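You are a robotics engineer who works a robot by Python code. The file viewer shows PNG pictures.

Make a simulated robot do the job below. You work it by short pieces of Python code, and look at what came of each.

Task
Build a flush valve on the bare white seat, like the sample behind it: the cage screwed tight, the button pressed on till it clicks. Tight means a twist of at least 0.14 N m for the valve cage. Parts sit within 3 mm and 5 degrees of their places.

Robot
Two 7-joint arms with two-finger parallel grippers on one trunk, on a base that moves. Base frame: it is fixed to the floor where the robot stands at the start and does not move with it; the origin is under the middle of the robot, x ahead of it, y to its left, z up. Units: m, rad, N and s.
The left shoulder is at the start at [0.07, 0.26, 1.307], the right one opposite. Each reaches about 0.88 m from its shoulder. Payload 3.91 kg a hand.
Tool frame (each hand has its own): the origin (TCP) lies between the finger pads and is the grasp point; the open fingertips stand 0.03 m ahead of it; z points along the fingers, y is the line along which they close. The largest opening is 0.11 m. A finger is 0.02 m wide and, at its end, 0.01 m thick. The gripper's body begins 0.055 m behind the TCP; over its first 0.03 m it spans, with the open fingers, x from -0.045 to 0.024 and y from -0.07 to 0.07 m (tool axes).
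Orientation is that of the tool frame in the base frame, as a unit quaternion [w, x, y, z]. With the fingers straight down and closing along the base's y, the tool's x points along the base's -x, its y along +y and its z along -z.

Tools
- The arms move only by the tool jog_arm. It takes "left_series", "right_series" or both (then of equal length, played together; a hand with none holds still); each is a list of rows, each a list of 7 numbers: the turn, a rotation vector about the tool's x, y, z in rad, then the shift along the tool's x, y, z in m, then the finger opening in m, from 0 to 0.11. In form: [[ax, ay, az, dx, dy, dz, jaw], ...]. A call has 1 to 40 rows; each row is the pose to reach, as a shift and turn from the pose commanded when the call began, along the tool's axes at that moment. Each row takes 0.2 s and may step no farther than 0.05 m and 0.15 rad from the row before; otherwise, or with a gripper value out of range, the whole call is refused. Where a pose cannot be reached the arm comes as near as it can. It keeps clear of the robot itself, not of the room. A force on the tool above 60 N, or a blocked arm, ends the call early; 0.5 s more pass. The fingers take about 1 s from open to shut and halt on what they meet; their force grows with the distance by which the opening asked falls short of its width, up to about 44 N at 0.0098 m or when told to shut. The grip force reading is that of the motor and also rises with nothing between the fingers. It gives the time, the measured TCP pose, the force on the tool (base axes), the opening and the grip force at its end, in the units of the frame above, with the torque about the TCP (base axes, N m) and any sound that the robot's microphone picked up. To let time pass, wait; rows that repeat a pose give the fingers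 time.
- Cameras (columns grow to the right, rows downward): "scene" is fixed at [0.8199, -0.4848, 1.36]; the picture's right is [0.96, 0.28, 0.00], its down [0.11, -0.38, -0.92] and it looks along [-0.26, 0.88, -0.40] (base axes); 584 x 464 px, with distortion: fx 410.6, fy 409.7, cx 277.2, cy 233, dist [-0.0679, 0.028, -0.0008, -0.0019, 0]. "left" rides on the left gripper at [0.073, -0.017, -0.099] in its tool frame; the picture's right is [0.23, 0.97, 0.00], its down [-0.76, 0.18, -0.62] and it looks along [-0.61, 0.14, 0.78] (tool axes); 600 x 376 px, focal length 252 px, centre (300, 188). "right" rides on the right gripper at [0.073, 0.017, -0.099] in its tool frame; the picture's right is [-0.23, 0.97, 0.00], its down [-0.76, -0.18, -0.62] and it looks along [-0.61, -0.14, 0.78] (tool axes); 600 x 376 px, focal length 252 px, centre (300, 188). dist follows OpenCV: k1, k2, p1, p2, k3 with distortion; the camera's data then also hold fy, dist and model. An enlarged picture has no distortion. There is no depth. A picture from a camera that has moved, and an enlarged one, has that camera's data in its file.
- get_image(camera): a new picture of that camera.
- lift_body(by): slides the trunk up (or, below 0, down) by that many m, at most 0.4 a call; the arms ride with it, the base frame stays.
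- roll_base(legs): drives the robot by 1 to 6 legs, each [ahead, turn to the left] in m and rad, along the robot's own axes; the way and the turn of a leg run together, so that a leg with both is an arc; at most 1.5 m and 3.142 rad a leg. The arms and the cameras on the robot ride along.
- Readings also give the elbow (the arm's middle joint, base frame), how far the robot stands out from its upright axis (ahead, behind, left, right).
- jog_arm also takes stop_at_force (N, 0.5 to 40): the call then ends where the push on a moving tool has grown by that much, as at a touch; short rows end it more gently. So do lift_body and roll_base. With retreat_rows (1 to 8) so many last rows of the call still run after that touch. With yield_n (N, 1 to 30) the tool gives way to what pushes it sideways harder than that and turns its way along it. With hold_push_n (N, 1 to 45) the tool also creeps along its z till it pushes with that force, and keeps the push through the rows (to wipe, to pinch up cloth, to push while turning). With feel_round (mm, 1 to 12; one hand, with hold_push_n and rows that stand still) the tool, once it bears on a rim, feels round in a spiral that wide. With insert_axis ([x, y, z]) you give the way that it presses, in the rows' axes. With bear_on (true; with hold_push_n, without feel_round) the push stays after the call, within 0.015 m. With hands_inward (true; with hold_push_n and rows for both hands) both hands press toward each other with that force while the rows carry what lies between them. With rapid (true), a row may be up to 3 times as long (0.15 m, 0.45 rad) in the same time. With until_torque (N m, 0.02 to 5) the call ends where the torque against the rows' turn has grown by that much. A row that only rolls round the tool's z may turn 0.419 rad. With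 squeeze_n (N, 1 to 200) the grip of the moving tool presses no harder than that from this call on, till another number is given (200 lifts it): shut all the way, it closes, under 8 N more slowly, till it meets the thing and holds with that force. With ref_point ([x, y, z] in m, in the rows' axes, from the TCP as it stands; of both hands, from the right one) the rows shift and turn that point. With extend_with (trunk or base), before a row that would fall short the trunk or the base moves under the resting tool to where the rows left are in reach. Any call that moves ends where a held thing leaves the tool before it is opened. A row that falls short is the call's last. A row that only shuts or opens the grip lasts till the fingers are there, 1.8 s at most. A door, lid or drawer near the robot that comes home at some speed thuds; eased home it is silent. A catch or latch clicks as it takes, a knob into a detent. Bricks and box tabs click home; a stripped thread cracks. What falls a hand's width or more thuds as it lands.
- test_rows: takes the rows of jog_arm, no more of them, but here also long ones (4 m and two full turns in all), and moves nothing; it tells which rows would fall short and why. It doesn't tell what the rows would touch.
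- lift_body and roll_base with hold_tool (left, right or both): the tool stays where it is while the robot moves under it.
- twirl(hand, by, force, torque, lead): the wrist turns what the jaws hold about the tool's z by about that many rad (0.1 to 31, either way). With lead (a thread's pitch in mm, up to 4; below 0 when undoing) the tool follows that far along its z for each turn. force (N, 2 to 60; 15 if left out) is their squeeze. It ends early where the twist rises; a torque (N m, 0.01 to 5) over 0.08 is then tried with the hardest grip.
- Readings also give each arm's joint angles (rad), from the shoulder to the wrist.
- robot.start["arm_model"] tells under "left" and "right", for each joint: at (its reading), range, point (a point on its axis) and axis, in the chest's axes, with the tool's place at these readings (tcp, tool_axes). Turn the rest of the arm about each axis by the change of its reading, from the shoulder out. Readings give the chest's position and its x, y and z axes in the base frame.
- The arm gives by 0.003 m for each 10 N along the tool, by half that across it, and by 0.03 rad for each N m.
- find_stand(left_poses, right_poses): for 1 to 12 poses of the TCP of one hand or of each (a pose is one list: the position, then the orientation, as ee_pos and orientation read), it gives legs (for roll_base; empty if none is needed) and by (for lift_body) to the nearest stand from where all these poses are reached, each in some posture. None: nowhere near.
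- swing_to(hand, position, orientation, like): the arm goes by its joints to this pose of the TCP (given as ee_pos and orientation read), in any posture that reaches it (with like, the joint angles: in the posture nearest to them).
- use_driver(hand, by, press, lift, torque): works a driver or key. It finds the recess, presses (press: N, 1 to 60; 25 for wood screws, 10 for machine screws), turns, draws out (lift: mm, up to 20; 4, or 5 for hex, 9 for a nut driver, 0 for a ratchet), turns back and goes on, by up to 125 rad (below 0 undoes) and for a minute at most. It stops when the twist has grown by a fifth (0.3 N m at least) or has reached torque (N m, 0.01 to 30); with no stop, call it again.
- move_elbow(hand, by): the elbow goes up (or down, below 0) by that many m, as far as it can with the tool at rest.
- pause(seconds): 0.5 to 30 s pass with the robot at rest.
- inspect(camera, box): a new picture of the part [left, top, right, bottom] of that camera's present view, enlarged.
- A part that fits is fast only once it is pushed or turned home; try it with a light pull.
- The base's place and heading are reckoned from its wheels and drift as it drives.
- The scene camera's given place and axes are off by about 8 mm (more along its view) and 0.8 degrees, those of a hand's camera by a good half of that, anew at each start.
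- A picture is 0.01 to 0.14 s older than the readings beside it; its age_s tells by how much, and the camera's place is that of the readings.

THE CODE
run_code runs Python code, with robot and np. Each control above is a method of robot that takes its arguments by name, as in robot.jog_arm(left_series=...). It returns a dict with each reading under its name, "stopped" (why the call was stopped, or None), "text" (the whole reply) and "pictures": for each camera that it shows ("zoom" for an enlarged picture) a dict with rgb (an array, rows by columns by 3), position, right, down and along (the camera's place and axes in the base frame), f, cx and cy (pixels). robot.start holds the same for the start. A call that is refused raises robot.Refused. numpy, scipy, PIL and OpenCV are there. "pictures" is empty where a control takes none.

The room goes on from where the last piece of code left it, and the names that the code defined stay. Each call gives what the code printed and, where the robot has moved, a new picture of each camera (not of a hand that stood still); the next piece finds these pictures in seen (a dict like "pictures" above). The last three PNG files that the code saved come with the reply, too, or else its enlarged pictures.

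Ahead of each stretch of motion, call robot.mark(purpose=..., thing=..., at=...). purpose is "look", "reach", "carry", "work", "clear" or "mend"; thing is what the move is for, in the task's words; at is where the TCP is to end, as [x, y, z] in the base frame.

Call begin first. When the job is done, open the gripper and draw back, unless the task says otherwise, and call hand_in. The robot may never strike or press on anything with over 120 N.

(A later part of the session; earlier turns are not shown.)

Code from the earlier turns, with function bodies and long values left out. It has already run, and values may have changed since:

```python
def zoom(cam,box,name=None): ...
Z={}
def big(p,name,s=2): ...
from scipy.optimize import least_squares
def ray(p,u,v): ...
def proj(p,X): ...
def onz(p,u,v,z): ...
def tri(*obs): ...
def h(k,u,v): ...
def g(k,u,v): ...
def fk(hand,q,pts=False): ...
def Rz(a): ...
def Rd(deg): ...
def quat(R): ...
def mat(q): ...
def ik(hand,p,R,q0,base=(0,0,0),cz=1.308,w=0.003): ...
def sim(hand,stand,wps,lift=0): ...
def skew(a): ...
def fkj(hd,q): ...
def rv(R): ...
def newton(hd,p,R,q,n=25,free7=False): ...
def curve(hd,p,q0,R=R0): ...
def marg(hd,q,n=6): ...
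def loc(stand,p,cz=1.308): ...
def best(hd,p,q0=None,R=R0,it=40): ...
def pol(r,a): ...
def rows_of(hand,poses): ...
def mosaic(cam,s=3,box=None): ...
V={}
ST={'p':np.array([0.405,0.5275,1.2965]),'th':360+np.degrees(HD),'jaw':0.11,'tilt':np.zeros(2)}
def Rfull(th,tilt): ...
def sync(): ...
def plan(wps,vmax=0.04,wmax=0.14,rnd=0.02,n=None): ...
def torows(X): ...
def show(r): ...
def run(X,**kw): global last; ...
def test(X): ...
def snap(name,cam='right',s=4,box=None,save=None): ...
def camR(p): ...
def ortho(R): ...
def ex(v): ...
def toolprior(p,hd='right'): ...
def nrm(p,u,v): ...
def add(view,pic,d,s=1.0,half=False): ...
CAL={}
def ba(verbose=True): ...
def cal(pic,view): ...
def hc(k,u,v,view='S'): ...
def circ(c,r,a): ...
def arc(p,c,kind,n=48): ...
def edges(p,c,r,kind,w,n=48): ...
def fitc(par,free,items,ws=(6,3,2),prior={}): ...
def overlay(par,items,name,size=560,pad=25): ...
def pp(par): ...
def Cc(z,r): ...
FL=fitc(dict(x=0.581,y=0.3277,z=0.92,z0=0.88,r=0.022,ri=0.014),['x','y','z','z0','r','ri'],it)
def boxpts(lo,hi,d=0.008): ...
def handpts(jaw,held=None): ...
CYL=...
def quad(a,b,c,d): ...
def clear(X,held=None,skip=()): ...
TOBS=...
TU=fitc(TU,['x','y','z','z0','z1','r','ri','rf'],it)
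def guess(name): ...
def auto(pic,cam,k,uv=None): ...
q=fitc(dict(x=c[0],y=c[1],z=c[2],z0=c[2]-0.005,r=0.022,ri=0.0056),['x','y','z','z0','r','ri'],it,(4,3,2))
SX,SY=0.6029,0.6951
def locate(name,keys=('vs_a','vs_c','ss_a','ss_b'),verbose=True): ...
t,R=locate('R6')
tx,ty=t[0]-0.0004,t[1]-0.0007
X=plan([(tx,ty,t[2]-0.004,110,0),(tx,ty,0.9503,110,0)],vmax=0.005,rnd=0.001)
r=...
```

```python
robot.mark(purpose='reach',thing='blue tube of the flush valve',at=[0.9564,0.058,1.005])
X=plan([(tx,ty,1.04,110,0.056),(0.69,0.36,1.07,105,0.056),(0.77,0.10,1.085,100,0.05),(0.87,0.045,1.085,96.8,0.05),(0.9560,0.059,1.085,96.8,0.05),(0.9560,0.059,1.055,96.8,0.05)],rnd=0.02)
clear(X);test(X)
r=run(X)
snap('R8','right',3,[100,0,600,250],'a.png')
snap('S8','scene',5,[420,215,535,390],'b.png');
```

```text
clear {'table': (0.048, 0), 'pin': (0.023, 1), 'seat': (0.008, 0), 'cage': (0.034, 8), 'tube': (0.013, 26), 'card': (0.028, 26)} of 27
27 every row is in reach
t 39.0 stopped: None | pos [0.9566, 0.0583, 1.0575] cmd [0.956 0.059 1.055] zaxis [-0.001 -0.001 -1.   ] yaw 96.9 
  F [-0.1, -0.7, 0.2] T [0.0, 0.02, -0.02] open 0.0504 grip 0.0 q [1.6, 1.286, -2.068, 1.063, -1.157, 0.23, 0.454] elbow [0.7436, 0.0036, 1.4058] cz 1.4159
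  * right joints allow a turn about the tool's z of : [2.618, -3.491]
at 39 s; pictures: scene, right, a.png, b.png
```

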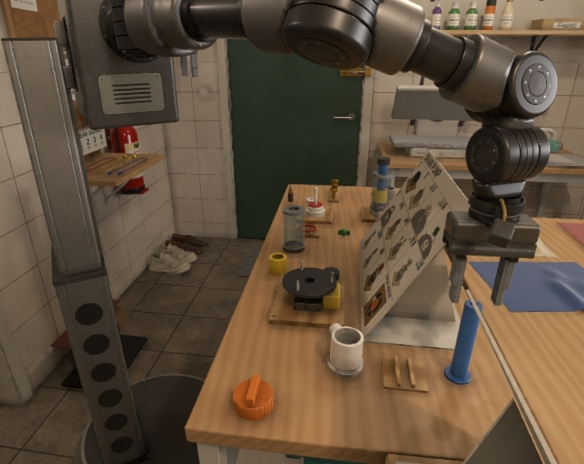

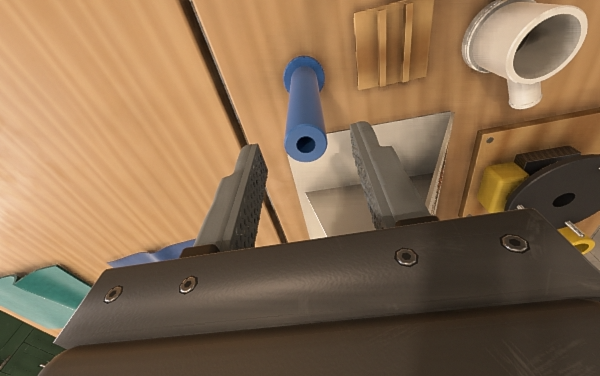

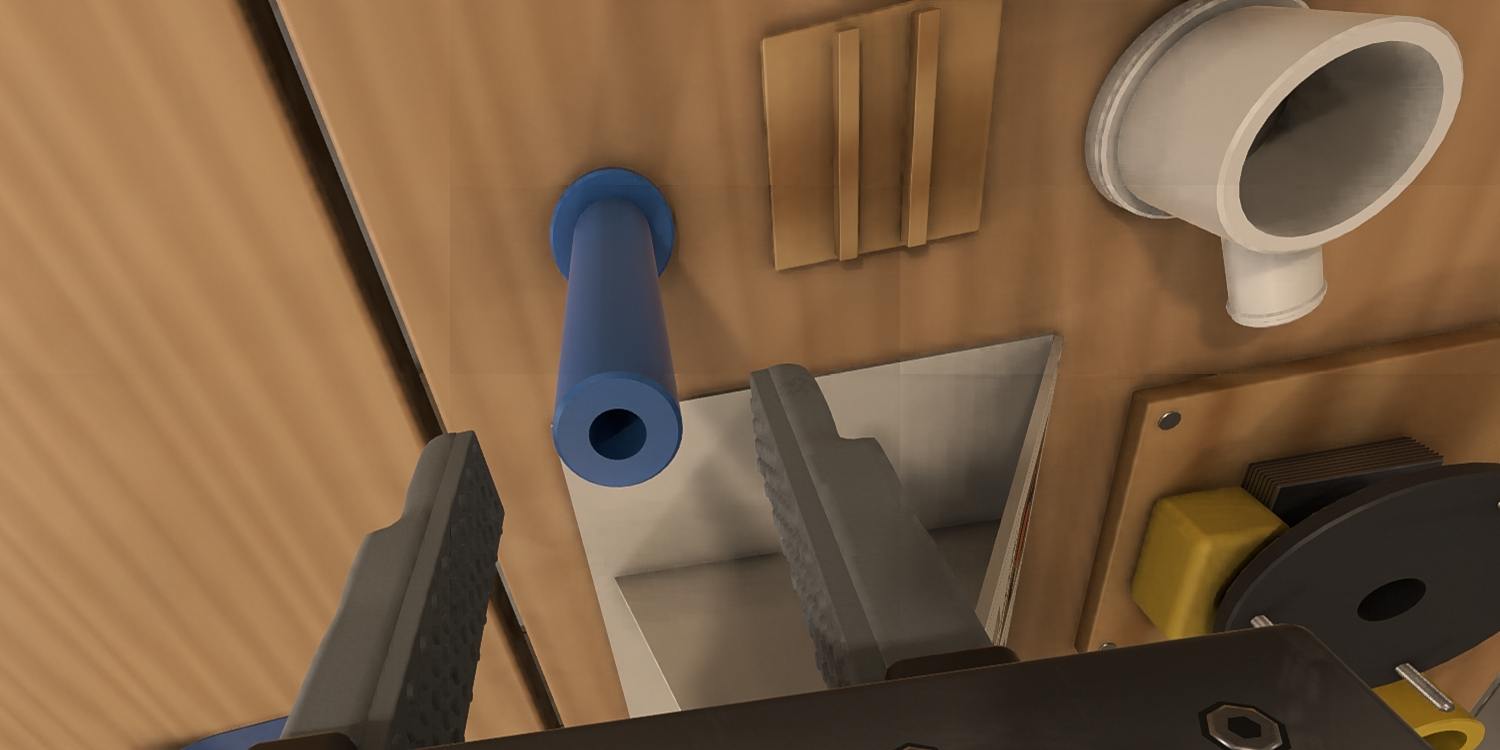

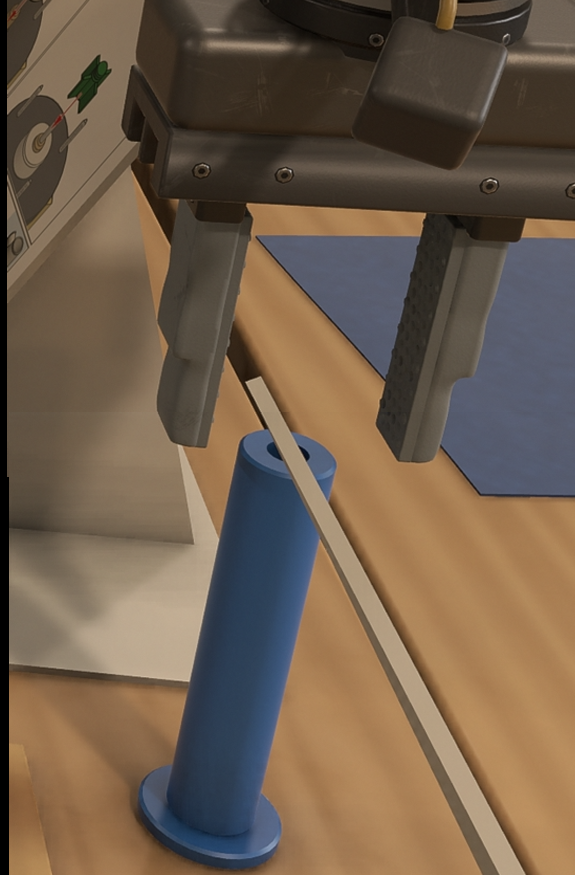

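```python
add('R8',V['R8'],dict(ps_d=(1169,420.5),hole=(1391,600),tubetop=(617.5,434.5)))
add('R8',V['R8'],dict(h2=(763,41),h3=(979,231),h4=(776,270)),2)
add('S',Z['near'],dict(tubetop=(895,121)),1,True)
TOBS+=[('S','R8',(0.01,0.0257,0.03),nrm(V['S8'],207,448),2/V['S8']['f']),('S','R8',(0.01,-0.0257,0.03),nrm(V['S8'],398,462),2/V['S8']['f'])]
ba()
t,R=CAL['tools']['R8'];print(t,R[:,2],CAL['P']['tubetop'],CAL['P']['pin'])
R8=cal(V['R8'],'R8');R3=cal(V['R3'],'R3');Sn=cal(Z['near'],'S')
it=[(Sn,Cc('z','ri'),(-120,0)),(Sn,Cc('z-0.001','r'),(-150,0)),(R3,Cc('z','ri'),(-60,20)),(R3,Cc('z-0.001','r'),(-60,30)),(R8,Cc('z','ri'),'all'),(R8,Cc('z-0.001','r'),'far')]
for p in (R3,Sn,R8): it+=[(p,Cc('z1','r'),'near'),(p,Cc('0.8808','rf'),'near'),(p,Cc('z1-0.001','rf'),(-125,-95)),(p,Cc('z1-0.001','rf'),(95,125))]
TU=fitc(TU,['x','y','z','z1','r','ri','rf'],it,(4,3,2));pp(TU);overlay(TU,it,'b.png')
print(R.T@([TU['x'],TU['y'],TU['z']]-t))
```

```text
he [-0.0011 -0.0033  0.0021  0.0068 -0.002  -0.0014] sd [0.0004 0.0003 0.0006 0.0011 0.0013 0.0011]
S [-0.0083 -0.0195  0.0011 -0.0059  0.0101 -0.0212] L [ 0.0051  0.0046 -0.0057  0.0039  0.002   0.0033] fing [-0.0002  0.0004 -0.0005]
R1 [-0.0005  0.0005  0.0002 -0.0001  0.0002  0.0001]
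R2 [-0.0002 -0.0004  0.0002  0.0002  0.0002  0.0009]
R3 [ 0.0003  0.0004  0.0003  0.0001  0.0001 -0.0006]
R5 [ 0.0003 -0.0004  0.     -0.      0.0001 -0.0001]
R8 [ 0.     -0.0001 -0.0006 -0.     -0.0004 -0.    ]
rms 0.464697592061443 []
tool obs [-0.7 -0.3  1.2 -0.4  0.5 -0.3 -0.6 -0.1 -0.2  0.8  0.5 -0.2  0.2 -0.5 -0.6 -0.   0.6 -1.3 -0.  -0.1 -0.2  0.4]
[0.9565 0.0578 1.0564] [-0.0013 -0.0015 -1.    ] [0.9568 0.059  1.0194] [0.6028 0.6949 0.9799]
{'x': 0.9568, 'y': 0.0587, 'z': 1.0201, 'z0': 0.8845, 'z1': 0.8863, 'r': 0.013, 'ri': 0.0057, 'rf': 0.0209, '_mad': 0.4724}
[-0.0009 -0.0004  0.0363]
at 39 s; pictures: b.png
```

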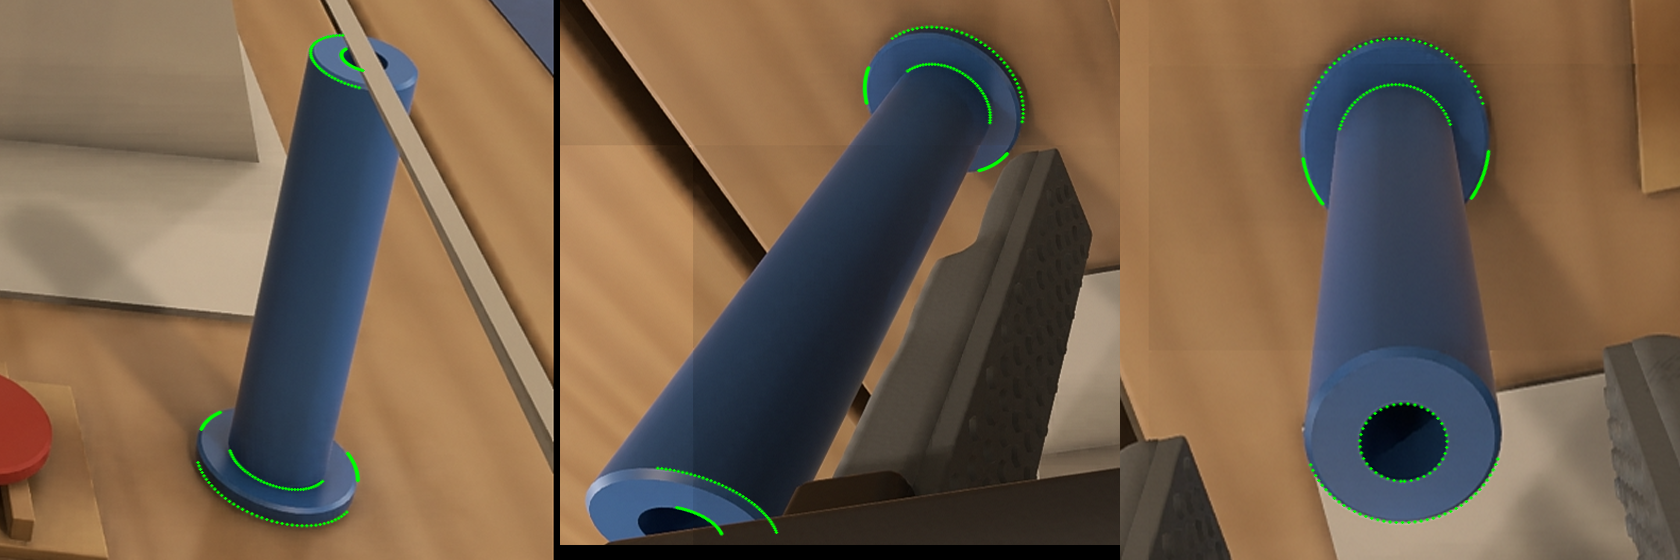

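```python
ST['p']=t.copy();SX,SY=0.6028,0.6950
X=plan([(TU['x'],TU['y'],1.008,96.8,0.04)],vmax=0.016)
r=run(X)
if not r['stopped'] and np.linalg.norm(r['right_ft_force'])<4:
    r=run([[*ST['p'],ST['th'],0.0]],squeeze_n=22)
X=plan([(TU['x'],TU['y'],1.05,96.8,0),(0.87,0.047,1.10,96.8,0),(0.77,0.11,1.135,100,0),(0.69,0.36,1.15,105,0),(SX,SY-0.001,1.15,110,0),(SX,SY-0.001,1.12,110,0)],rnd=0.02)
Xc=X.copy();Xc[:,4]=0.026;clear(Xc,held=[(0.013,0,0.128),(0.021,0.122,0.128)],skip=('tube','flange'));test(X)
```

```text
t 40.7 stopped: None | pos [0.9573, 0.0599, 1.008] cmd [0.9568 0.0587 1.008 ] zaxis [-0.003 -0.    -1.   ] yaw 96.9 
  F [0.5, -0.1, -0.6] T [0.0, 0.02, 0.02] open 0.04 grip 0.0 q [1.438, 1.229, -2.063, 0.991, -1.018, 0.284, 0.485] elbow [0.7467, 0.0177, 1.3841] cz 1.4159
  * right joints allow a turn about the tool's z of : [2.618, -3.665]
t 41.9 stopped: None | pos [0.9547, 0.0592, 1.0079] cmd [0.9568 0.0587 1.008 ] zaxis [ 0.004  0.002 -1.   ] yaw 96.9 
  F [-0.4, -0.9, 0.5] T [0.0, -0.01, -0.01] open 0.0254 grip 21.3 q [1.438, 1.239, -2.058, 1.009, -1.011, 0.272, 0.49] elbow [0.7461, 0.0152, 1.3823] cz 1.4157
  * left_mean force : [-0.03, -0.14, -0.08]
  * right_mean force : [0.04, 0.0, -0.1]
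  * right joints allow a turn about the tool's z of : [2.618, -3.665]
clear {'card': (0.028, 1), 'table': (0.008, 0), 'housing': (0.035, 5), 'pump': (0.046, 9), 'cage': (0.035, 17), 'pin': (0.014, 25)} of 26
26 right hand would fall short: row 18, 19, 20, 21, 22, 23, 24, 25, 26 (row 18: joint 1, 2 at its end (1 is at the shoulder); short by 0.038 m and 0.017 rad; another posture of the arm reaches the last pose; with extend_with the robot looks for a place from which the rows are in reach)
at 42 s; pictures: scene, right
```

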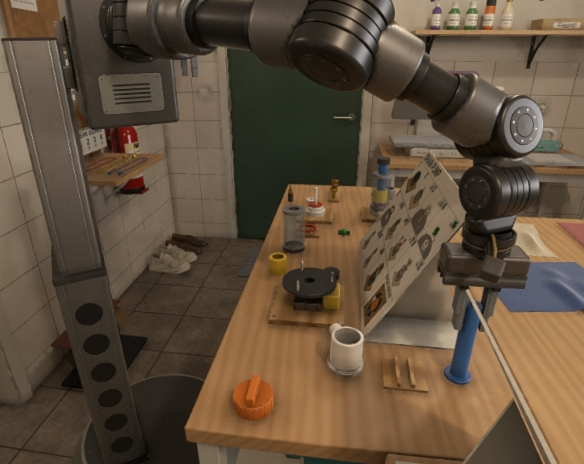

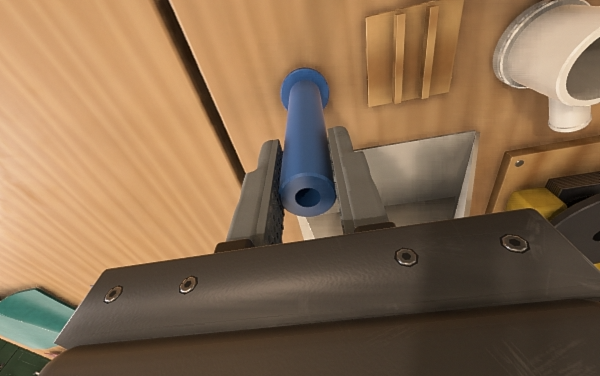

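```python
snap('R9','right',4,[250,40,400,230],'a.png')
for wps in ([(TU['x'],TU['y'],1.04,96.8,0),(0.87,0.058,1.08,96.8,0),(0.79,0.115,1.10,99,0),(0.745,0.27,1.115,102,0),(0.675,0.5,1.14,106,0),(SX,SY-0.001,1.145,110,0),(SX,SY-0.001,1.12,110,0)],):
    X=plan(wps,rnd=0.02)
    Xc=X.copy();Xc[:,4]=0.026;clear(Xc,held=[(0.013,0,0.128),(0.021,0.122,0.128)],skip=('tube','flange'));test(X)
print(tri((R8,1342,140),hc('s0',519,570)))
```

```text
clear {'card': (0.013, 5), 'table': (0.007, 0), 'housing': (0.018, 5), 'pump': (0.016, 8), 'cage': (0.047, 16), 'pin': (0.014, 24)} of 25
25 every row is in reach
(array([0.775 , 0.0388, 0.9423]), [0.0001, 0.0001])
at 42 s; pictures: scene, a.png
```

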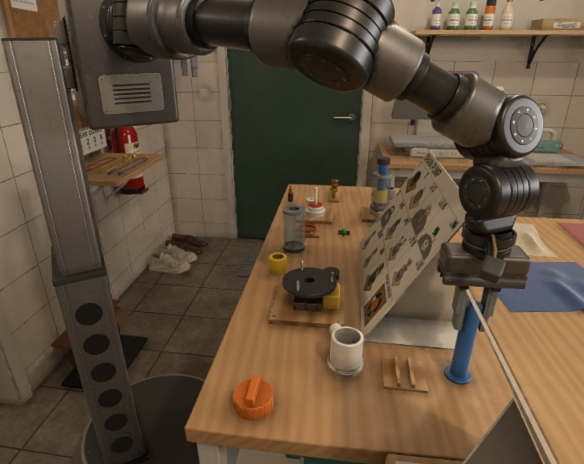

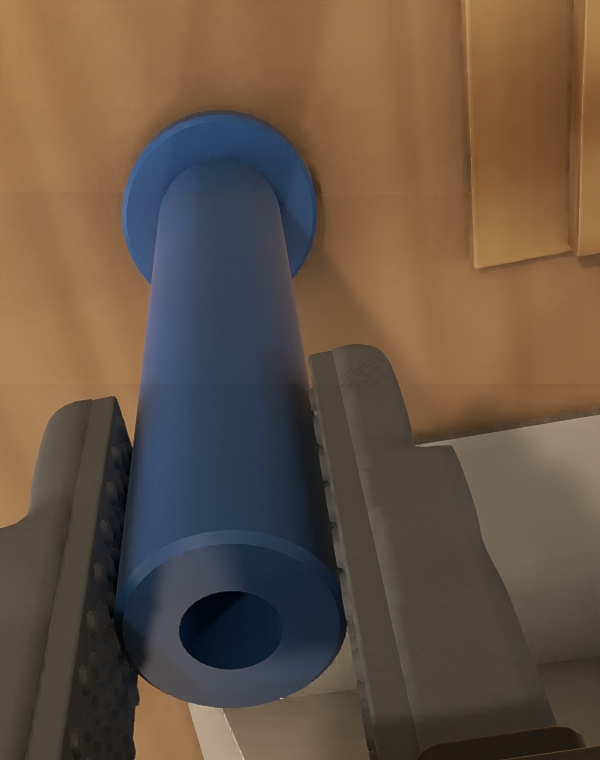

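```python
CYL['housing']=(0.775,0.039,0.034,0.943)
for w1,w2 in [((0.865,0.048,1.09),(0.785,0.105,1.11)),((0.865,0.048,1.10),(0.79,0.11,1.12)),((0.865,0.048,1.11),(0.795,0.11,1.135)),((0.86,0.047,1.085),(0.775,0.10,1.105))]:
    wps=[(TU['x'],TU['y'],1.04,96.8,0),(*w1,96.8,0),(*w2,99,0),(0.745,0.27,1.125,102,0),(0.675,0.5,1.14,106,0),(SX,SY-0.001,1.145,110,0),(SX,SY-0.001,1.12,110,0)]
    X=plan(wps,rnd=0.02,vmax=0.035)
    Xc=X.copy();Xc[:,4]=0.026;clear(Xc,held=[(0.013,0,0.128),(0.021,0.122,0.128)],skip=('tube','flange'));test(X)
```

```text
clear {'card': (0.028, 2), 'table': (0.006, 0), 'housing': (0.03, 5), 'pump': (0.025, 9), 'cage': (0.048, 18), 'pin': (0.014, 27)} of 28
28 every row is in reach
clear {'card': (0.028, 6), 'table': (0.007, 0), 'housing': (0.04, 5), 'pump': (0.03, 10), 'cage': (0.048, 18), 'pin': (0.014, 27)} of 28
28 every row is in reach
clear {'card': (0.028, 2), 'table': (0.007, 0), 'pump': (0.034, 11), 'cage': (0.048, 18), 'pin': (0.014, 27)} of 28
28 right hand would fall short: row 19, 20, 21, 22, 23, 24, 25, 26, 27, 28 (row 19: joint 1, 2 at its end (1 is at the shoulder); short by 0.031 m and 0.017 rad; another posture of the arm reaches the last pose; with extend_with the robot looks for a place from which the rows are in reach)
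clear {'card': (0.028, 2), 'table': (0.006, 0), 'housing': (0.023, 5), 'pump': (0.021, 9), 'cage': (0.048, 19), 'pin': (0.014, 27)} of 28
28 every row is in reach
at 42 s; pictures: scene
```

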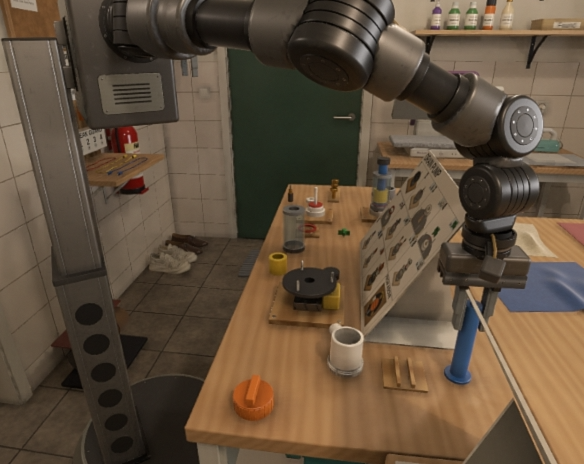

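```python
robot.mark(purpose='carry',thing='blue tube onto the pin of the white seat',at=[SX,SY,1.054])
wps=[(TU['x'],TU['y'],1.04,96.8,0),(0.865,0.048,1.09,96.8,0),(0.785,0.105,1.11,99,0),(0.745,0.27,1.125,102,0),(0.675,0.5,1.14,106,0),(SX,SY-0.001,1.145,110,0),(SX,SY-0.001,1.12,110,0)]
X=plan(wps,rnd=0.02,vmax=0.035)
r=run(X)
snap('R10','right',3,[0,0,400,250],'a.png')
snap('S10','scene',6,[270,120,367,227],'b.png')
snap('L10','left',6,[0,55,100,118],'c.png');
```

```text
t 48.2 stopped: None | pos [0.6032, 0.6965, 1.1194] cmd [0.6028 0.694  1.12  ] zaxis [-0.002  0.001 -1.   ] yaw 110.0 
  F [-0.2, 0.4, -0.1] T [-0.03, -0.03, 0.02] open 0.0254 grip 21.8 q [1.723, -0.084, -2.035, 1.197, -1.175, 0.311, 1.709] elbow [0.6325, 0.4678, 1.4553] cz 1.4163
  * right joints allow a turn about the tool's z of : [1.396, -5.061]
at 48 s; pictures: scene, right, a.png, b.png, c.png
```

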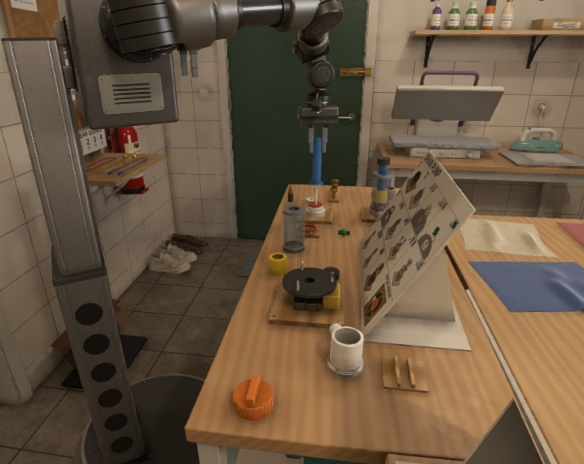

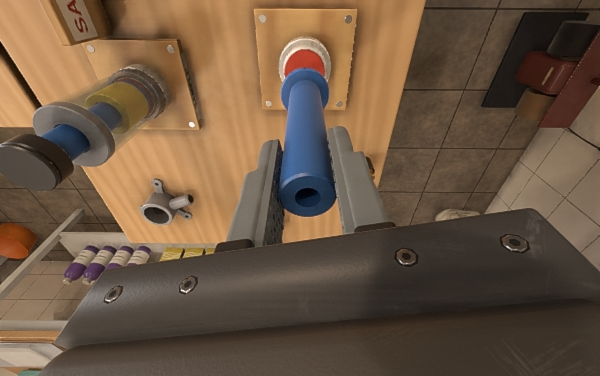

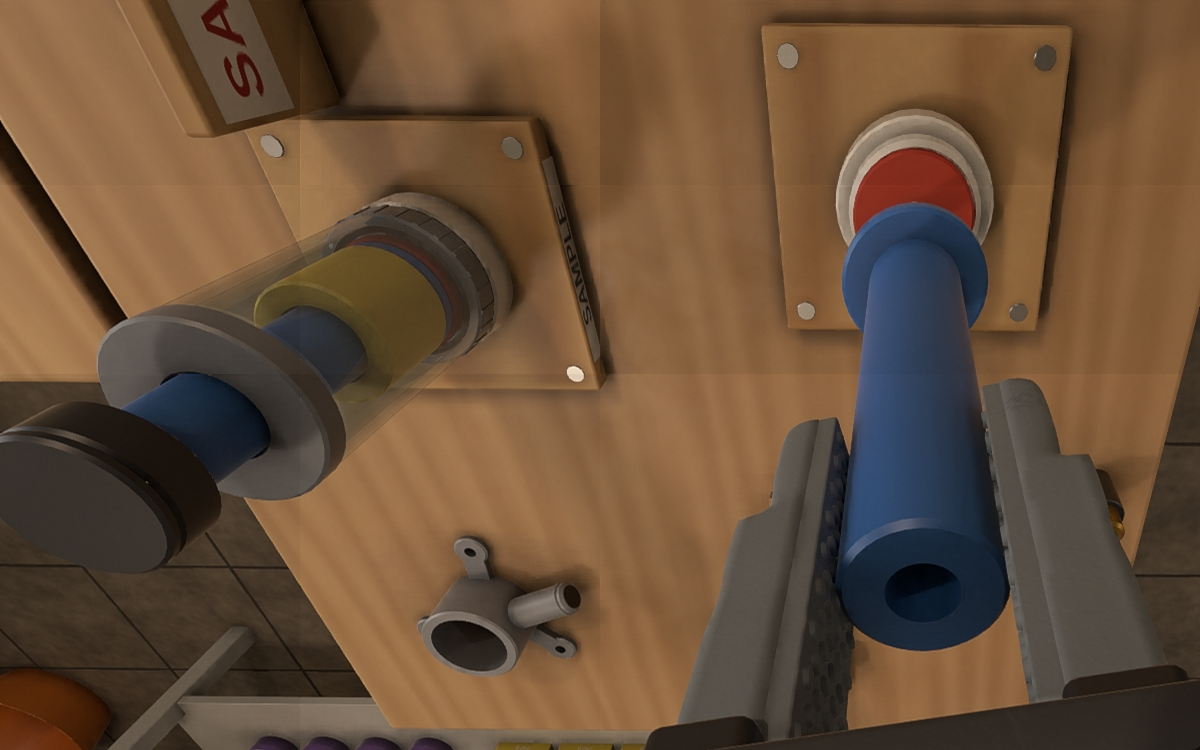

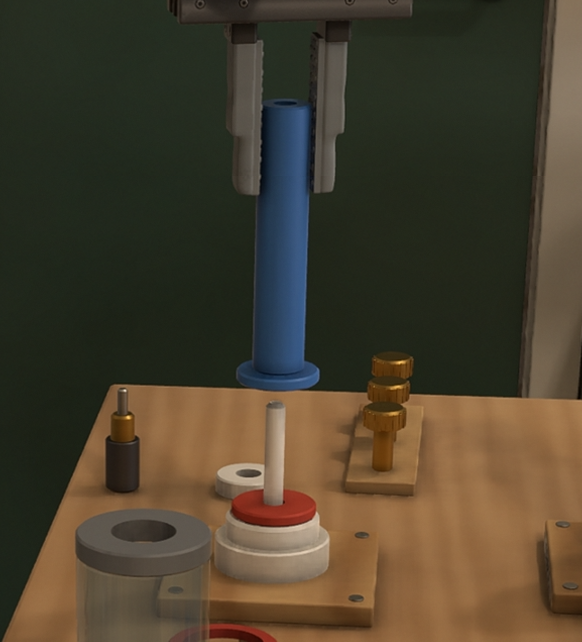

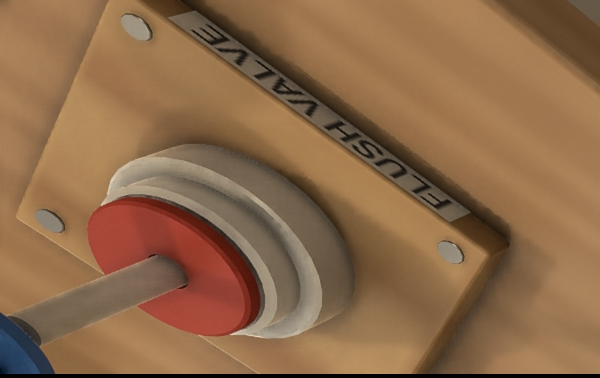

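```python
ALL=('vs_a','vs_b','vs_c','vs_d','ss_a','ss_b')
t,R=locate('R10',ALL)
Rh=cal(V['R10'],'R10');Sc=cal(V['S10'],'S')
def Ct(z,r): return lambda q:((q['xt'],q['yt'],eval(z,{},q)),eval(r,{},q))
it=[(Rh,Ct('z','0.00565'),'all'),(Rh,Ct('z-0.0003','0.0128'),'far'),(Sc,Ct('z','0.00565'),'all'),(Sc,Ct('z','0.012'),(130,230))]
for p in (Rh,Sc): it+=[(p,Cc('z-0.134','0.013'),'near'),(p,Cc('z-0.1394','rf'),'near'),(p,Cc('z-0.135','rf'),(-125,-95)),(p,Cc('z-0.135','rf'),(95,125))]
q=fitc(dict(x=t[0],y=t[1],xt=t[0],yt=t[1],z=t[2]+0.012,rf=0.021),['x','y','xt','yt','z','rf'],it,(5,3,2));pp(q);overlay(q,it,'a.png',800)
print('in tool',R.T@([q['x'],q['y'],q['z']-0.14]-t),R.T@([q['xt'],q['yt'],q['z']]-t))
# sample, for later comparison
Sa=cal(Z['sample'],'S');it=[]
for p in (Rh,Sa): it+=[(p,Cc('zc2','rc'),'near'),(p,Cc('zc3-0.0005','rc'),(95,125)),(p,Cc('zc3-0.0005','rc'),(-125,-95)),(p,Cc('zb0','rb'),'near'),(p,Cc('zb1','rb-0.0005'),'far')]
SA=fitc(dict(x=0.7979,y=0.7485,zc2=1.013,zc3=1.023,rc=0.029,zb0=1.052,zb1=1.070,rb=0.019),['x','y','zc2','zc3','rc','zb0','zb1','rb'],it,(5,3,2));pp(SA);overlay(SA,it,'b.png',700)
```

```text
tool [0.6037 0.695  1.1189] z [-0.0002 -0.0011 -1.    ] prior [0.6038 0.6951 1.1189] res [ 0.  -0.2 -0.2 -0.   0.1  0.1  0.4 -0.2  0.   0.2 -0.3  0.1] mad [0.48, 0.31, 0.5, 0.25, 0.22, 0.02]
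{'x': 0.6037, 'y': 0.6949, 'xt': 0.6039, 'yt': 0.6939, 'z': 1.1322, 'rf': 0.0209, '_mad': 0.2204}
in tool [-0.     -0.0001  0.1267] [ 0.0011  0.0001 -0.0133]
{'x': 0.7975, 'y': 0.7481, 'zc2': 1.0137, 'zc3': 1.0232, 'rc': 0.0285, 'zb0': 1.0522, 'zb1': 1.0705, 'rb': 0.019, '_mad': 0.3903}
at 48 s; pictures: a.png, b.png
```

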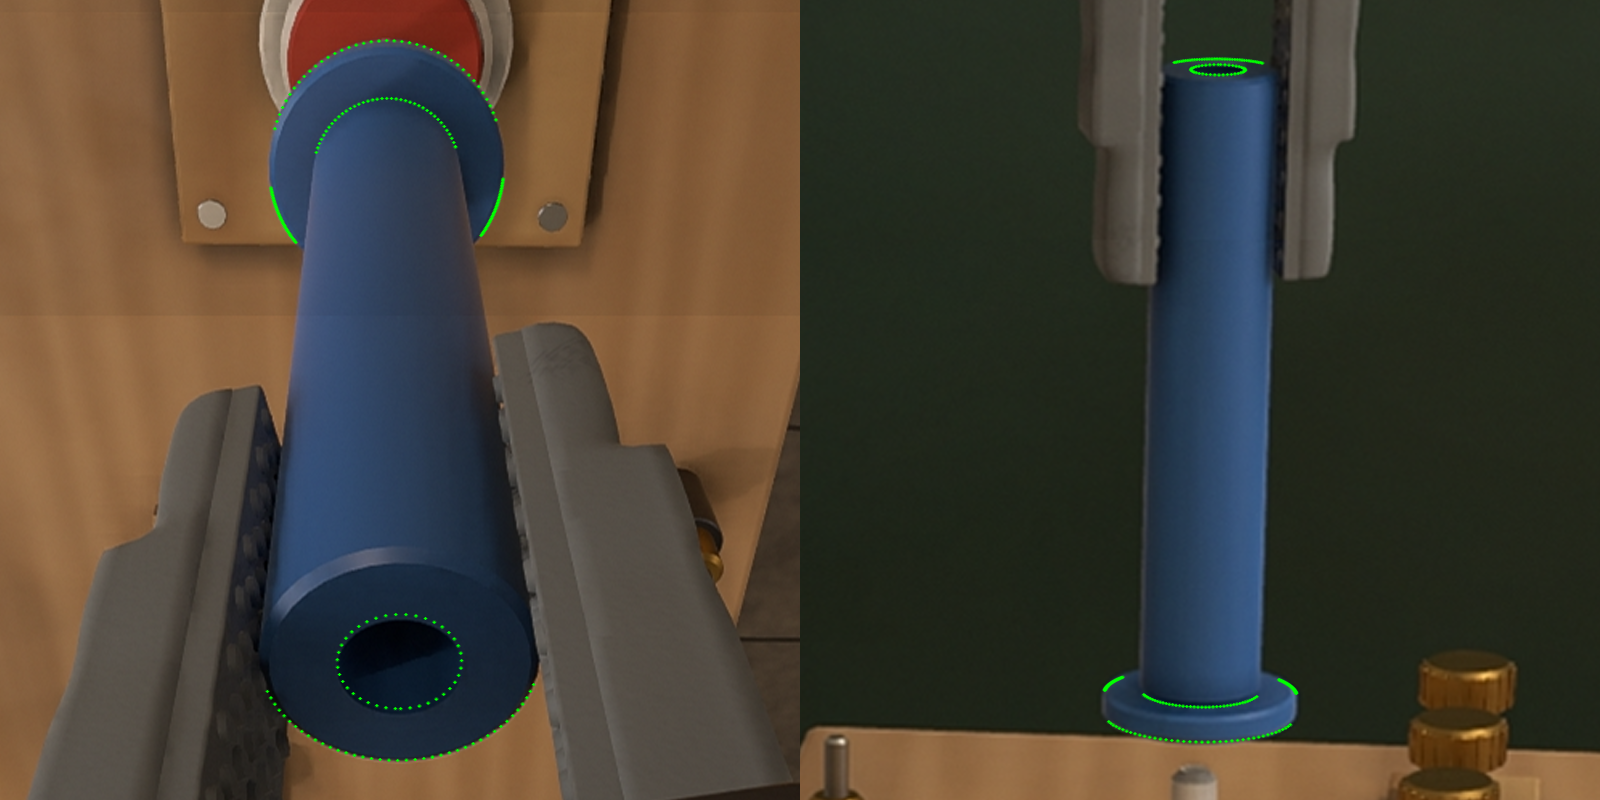

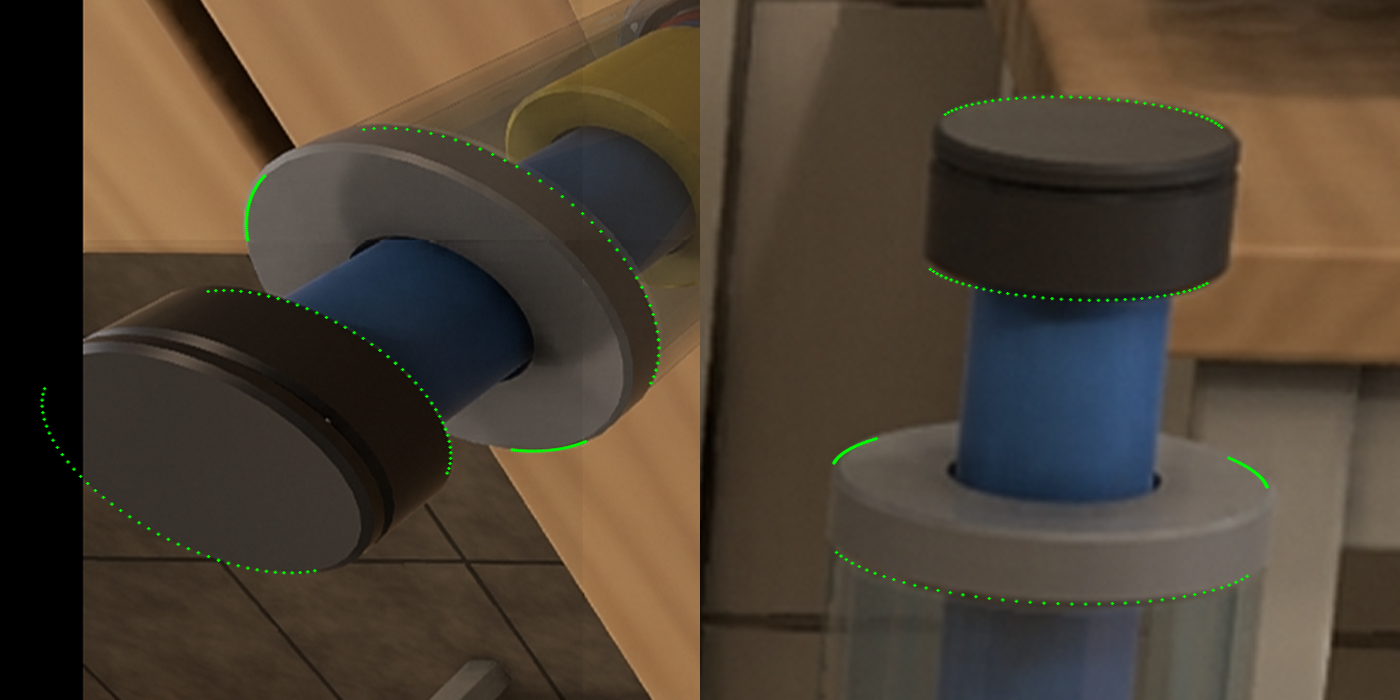

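```python
ST['p']=t.copy()
tx,ty=t[0]+SX-q['x'],t[1]+SY-q['y']
X=plan([(tx,ty,t[2]-0.006,110,0),(tx,ty,1.0525,110,0)],vmax=0.005,rnd=0.001)
r=run(X,stop_at_force=6)
snap('S11','scene',6,[270,120,367,227],'b.png')
snap('L11','left',6,[0,55,100,118],'c.png');
```

```text
t 51.6 stopped: None | pos [0.6018, 0.6962, 1.0544] cmd [0.6028 0.6951 1.0525] zaxis [-0.002  0.001 -1.   ] yaw 110.0 
  F [0.2, -0.1, -0.6] T [-0.02, 0.0, -0.01] open 0.0254 grip 21.2 q [1.597, -0.112, -2.082, 1.108, -1.114, 0.244, 1.672] elbow [0.6288, 0.4775, 1.4124] cz 1.4163
  * right joints allow a turn about the tool's z of : [1.571, -4.887]
at 52 s; pictures: scene, right, b.png, c.png
```

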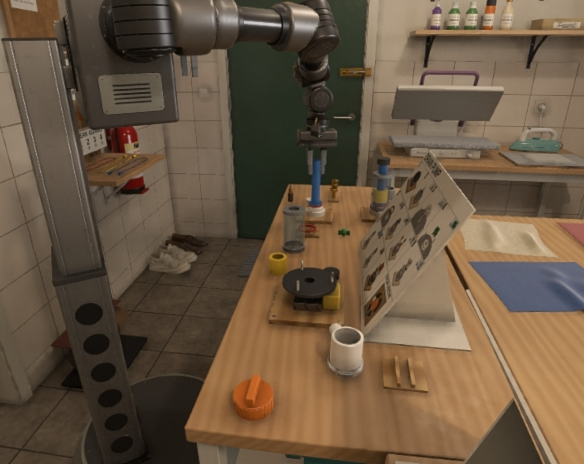

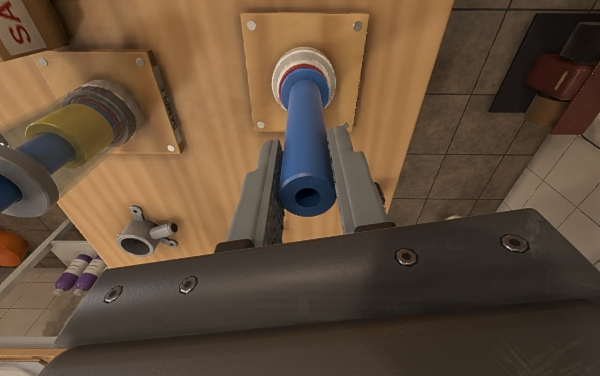

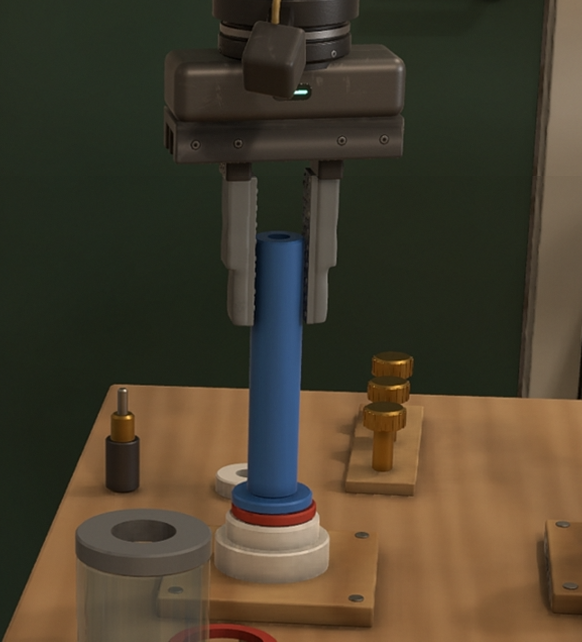

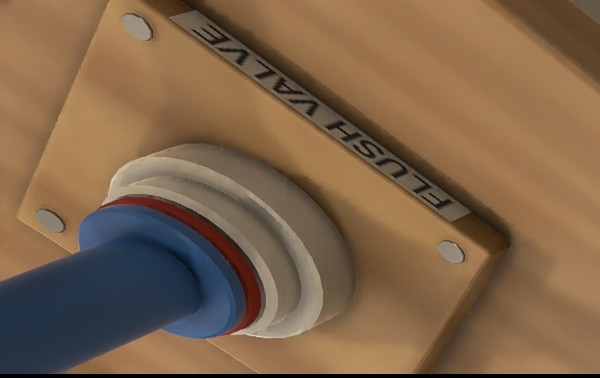

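```python
CYL['tube']=(SX,SY,0.013,1.066);CYL['flange']=(SX,SY,0.022,0.932)
R1=cal(V['R1'],'R1');R2=cal(V['R2'],'R2');Sm=cal(Z['mid'],'S');Ss=cal(Z['seat'],'S')
it=[]
for p in (R1,R2,Sm): it+=[(p,Cc('z','ri'),'all'),(p,Cc('z','r'),'far'),(p,Cc('z0','r'),'near')]
FL=fitc(FL,['x','y','z','z0','r','ri'],it);pp(FL)
ST['jaw']=0.04
wps=[(tx,ty,1.12,110,0.056),(0.595,0.46,1.085,110,0.06),(FL['x'],FL['y']+0.012,1.035,110,0.06),(FL['x'],FL['y'],0.97,110,0.06)]
X=plan(wps,rnd=0.018);clear(X);test(plan(wps+[(FL['x'],FL['y'],0.9407,110,0.06)]))
ST['jaw']=0
```

```text
{'x': 0.5806, 'y': 0.3275, 'z': 0.9201, 'z0': 0.8801, 'r': 0.0209, 'ri': 0.0137, '_mad': 0.4241}
clear {'tube': (0.008, 0), 'cage': (0.039, 10), 'float': (0.021, 15)} of 16
16 every row is in reach
at 52 s; pictures: scene
```

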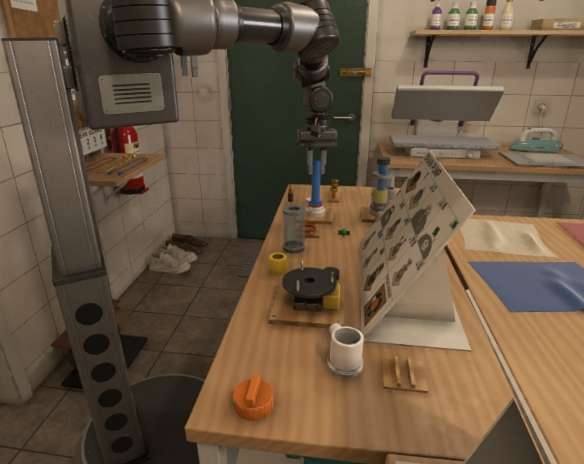

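```python
robot.mark(purpose='clear',thing='blue tube on the seat',at=[float(tx),float(ty),1.12])
r=run([[*ST['p'],110,0.042]])
robot.mark(purpose='reach',thing='yellow float of the flush valve',at=[FL['x'],FL['y'],0.9407])
X=plan(wps,rnd=0.018,vmax=0.036)
r=run(X)
snap('R12','right',3,[0,0,450,250],'a.png')
snap('S12','scene',6,[262,150,359,290],'b.png');
```

```text
t 52.4 stopped: None | pos [0.6016, 0.6965, 1.0513] cmd [0.6028 0.6951 1.0525] zaxis [-0.002  0.001 -1.   ] yaw 110.0 
  F [-0.7, 0.0, 0.6] T [0.01, -0.02, -0.03] open 0.0423 grip 0.1 q [1.593, -0.113, -2.082, 1.105, -1.114, 0.244, 1.67] elbow [0.6243, 0.4763, 1.4108] cz 1.4163
  * left_mean force : [0.03, 0.08, 0.03]
  * right_mean force : [0.04, 0.21, 0.42]
  * right joints allow a turn about the tool's z of : [1.571, -4.887]
t 56.2 stopped: None | pos [0.5789, 0.3282, 0.968] cmd [0.5806 0.3275 0.97  ] zaxis [ 0.    -0.003 -1.   ] yaw 110.0 
  F [-0.1, -0.2, -0.5] T [0.02, -0.02, 0.0] open 0.0595 grip 0.1 q [1.365, 0.667, -2.185, 2.271, -1.063, -0.583, 1.904] elbow [0.7679, 0.2197, 1.3368] cz 1.4164
  * right joints allow a turn about the tool's z of : [1.047, -4.887]
at 56 s; pictures: scene, right, a.png, b.png
```

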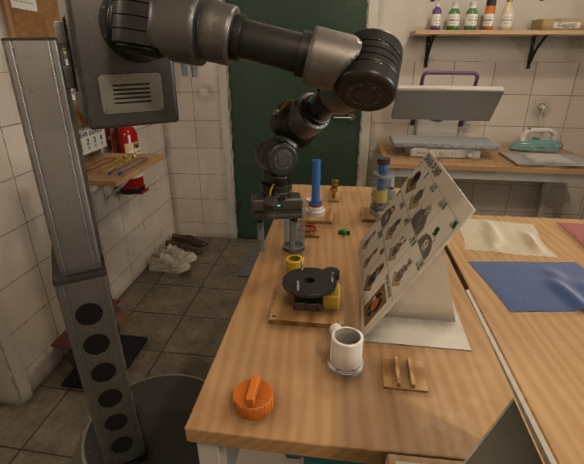

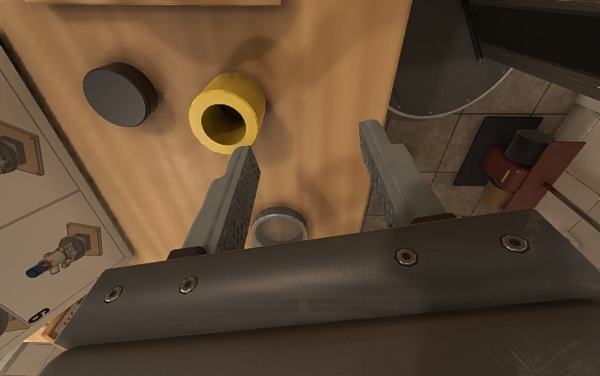

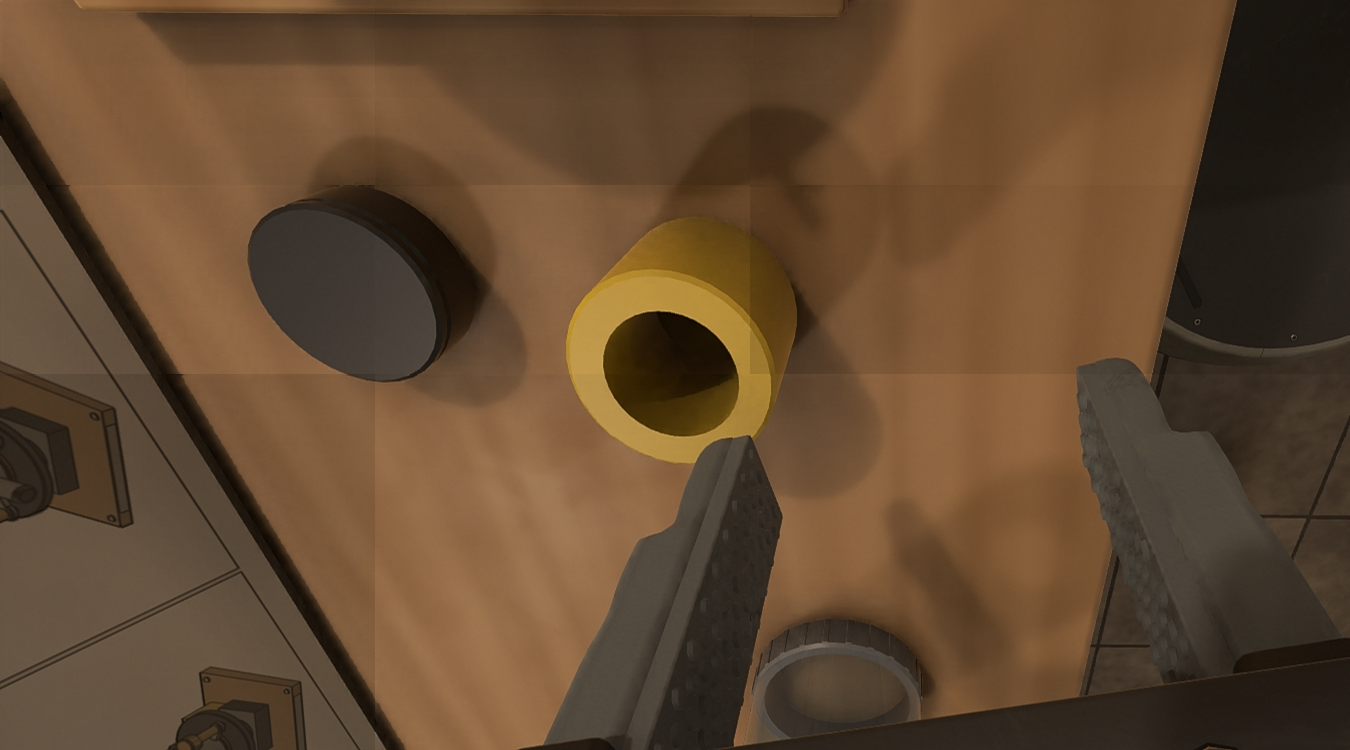

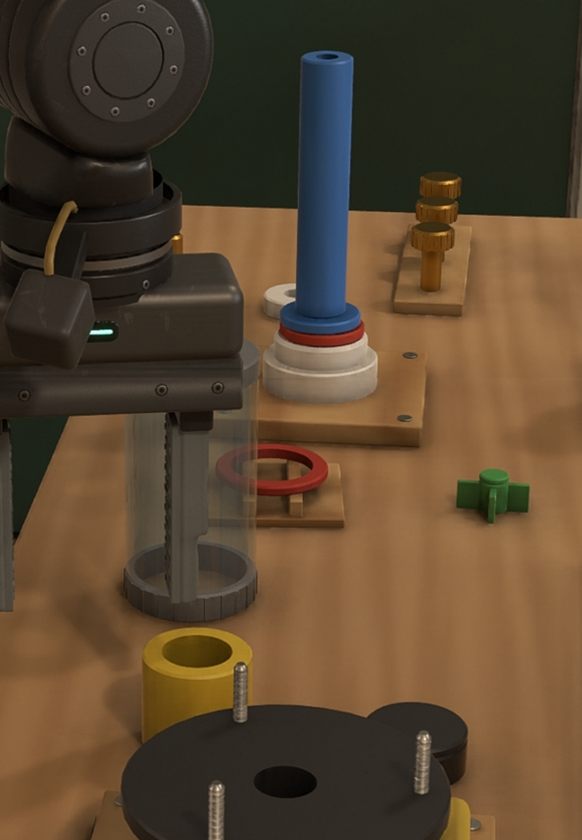

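```python
t,R=toolprior(V['R12']);Rh=cal(V['R12'],guess('R12'));Sc=cal(V['S12'],'S')
c=onz(Rh,671,373,0.92);print(c,onz(Sc,197,651,0.92))
it=[(Rh,Cc('z','ri'),'all'),(Rh,Cc('z-0.001','r'),(105,255)),(Rh,Cc('0.8808','r'),'near'),(Sc,Cc('z','ri'),'all'),(Sc,Cc('z-0.0005','r'),'far')]
FL2=fitc(dict(x=c[0],y=c[1],z=0.92,r=0.021,ri=0.0137),['x','y','z','r','ri'],it);pp(FL2);overlay(FL2,it,'a.png')
print(t,R[:,2],R.T@([FL2['x'],FL2['y'],FL2['z']]-t))
it=[(Rh,Cc('z-0.0005','r'),'far'),(Rh,Cc('0.8805','r'),'near'),(Sc,Cc('z-0.0003','r-0.0005'),(100,230))]
BU=fitc(dict(x=0.7078,y=0.3285,z=0.8985,r=0.019),['x','y','z','r'],it);pp(BU);overlay(BU,it,'b.png')
```

```text
[0.63   0.3273 0.92  ] [0.622  0.3273 0.92  ]
{'x': 0.6301, 'y': 0.3283, 'z': 0.9196, 'r': 0.0214, 'ri': 0.0137, '_mad': 0.2364}
[0.5788 0.3279 0.968 ] [ 0.0004 -0.0035 -1.    ] [ 0.017  -0.0484  0.0484]
{'x': 0.7071, 'y': 0.3297, 'z': 0.8974, 'r': 0.0198, '_mad': 0.2476}
at 56 s; pictures: a.png, b.png
```

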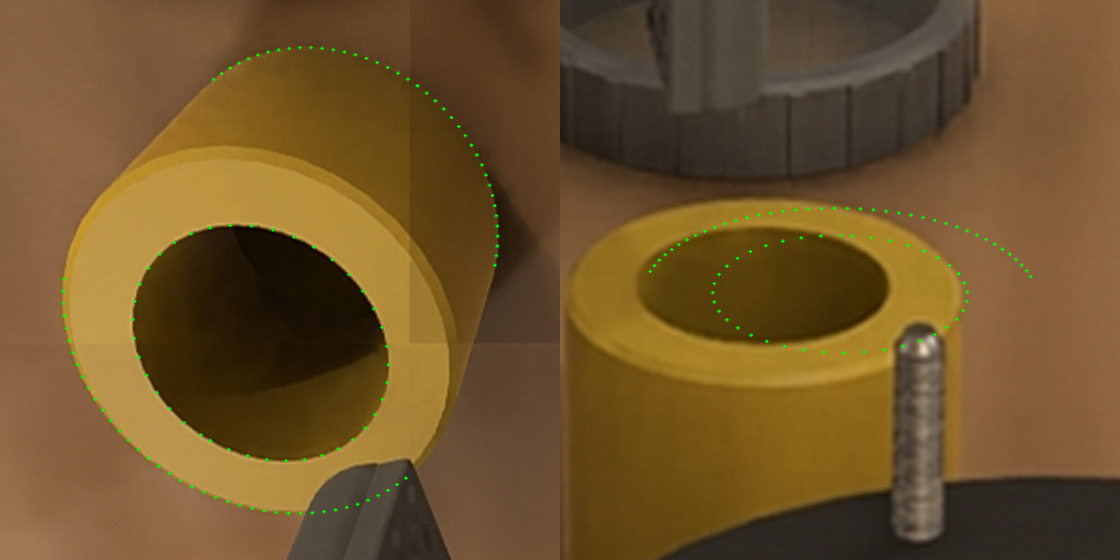

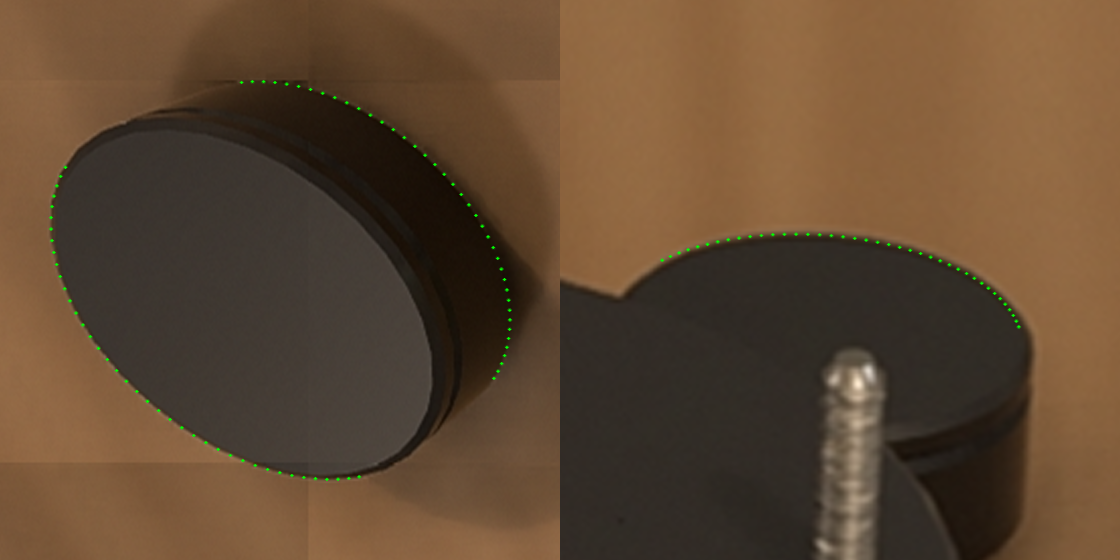

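```python
for cam in ('scene','right'):
    g_=robot.get_image(camera=cam);print(g_['text'],[p['age_s'] for p in g_['pictures'].values()])
snap('R12b','right',3,[90,40,290,165],'a.png')
snap('S12b','scene',6,[262,213,359,290],'b.png');
```

```text
taken [0.085]
taken [0.028]
at 56 s; pictures: a.png, b.png
```

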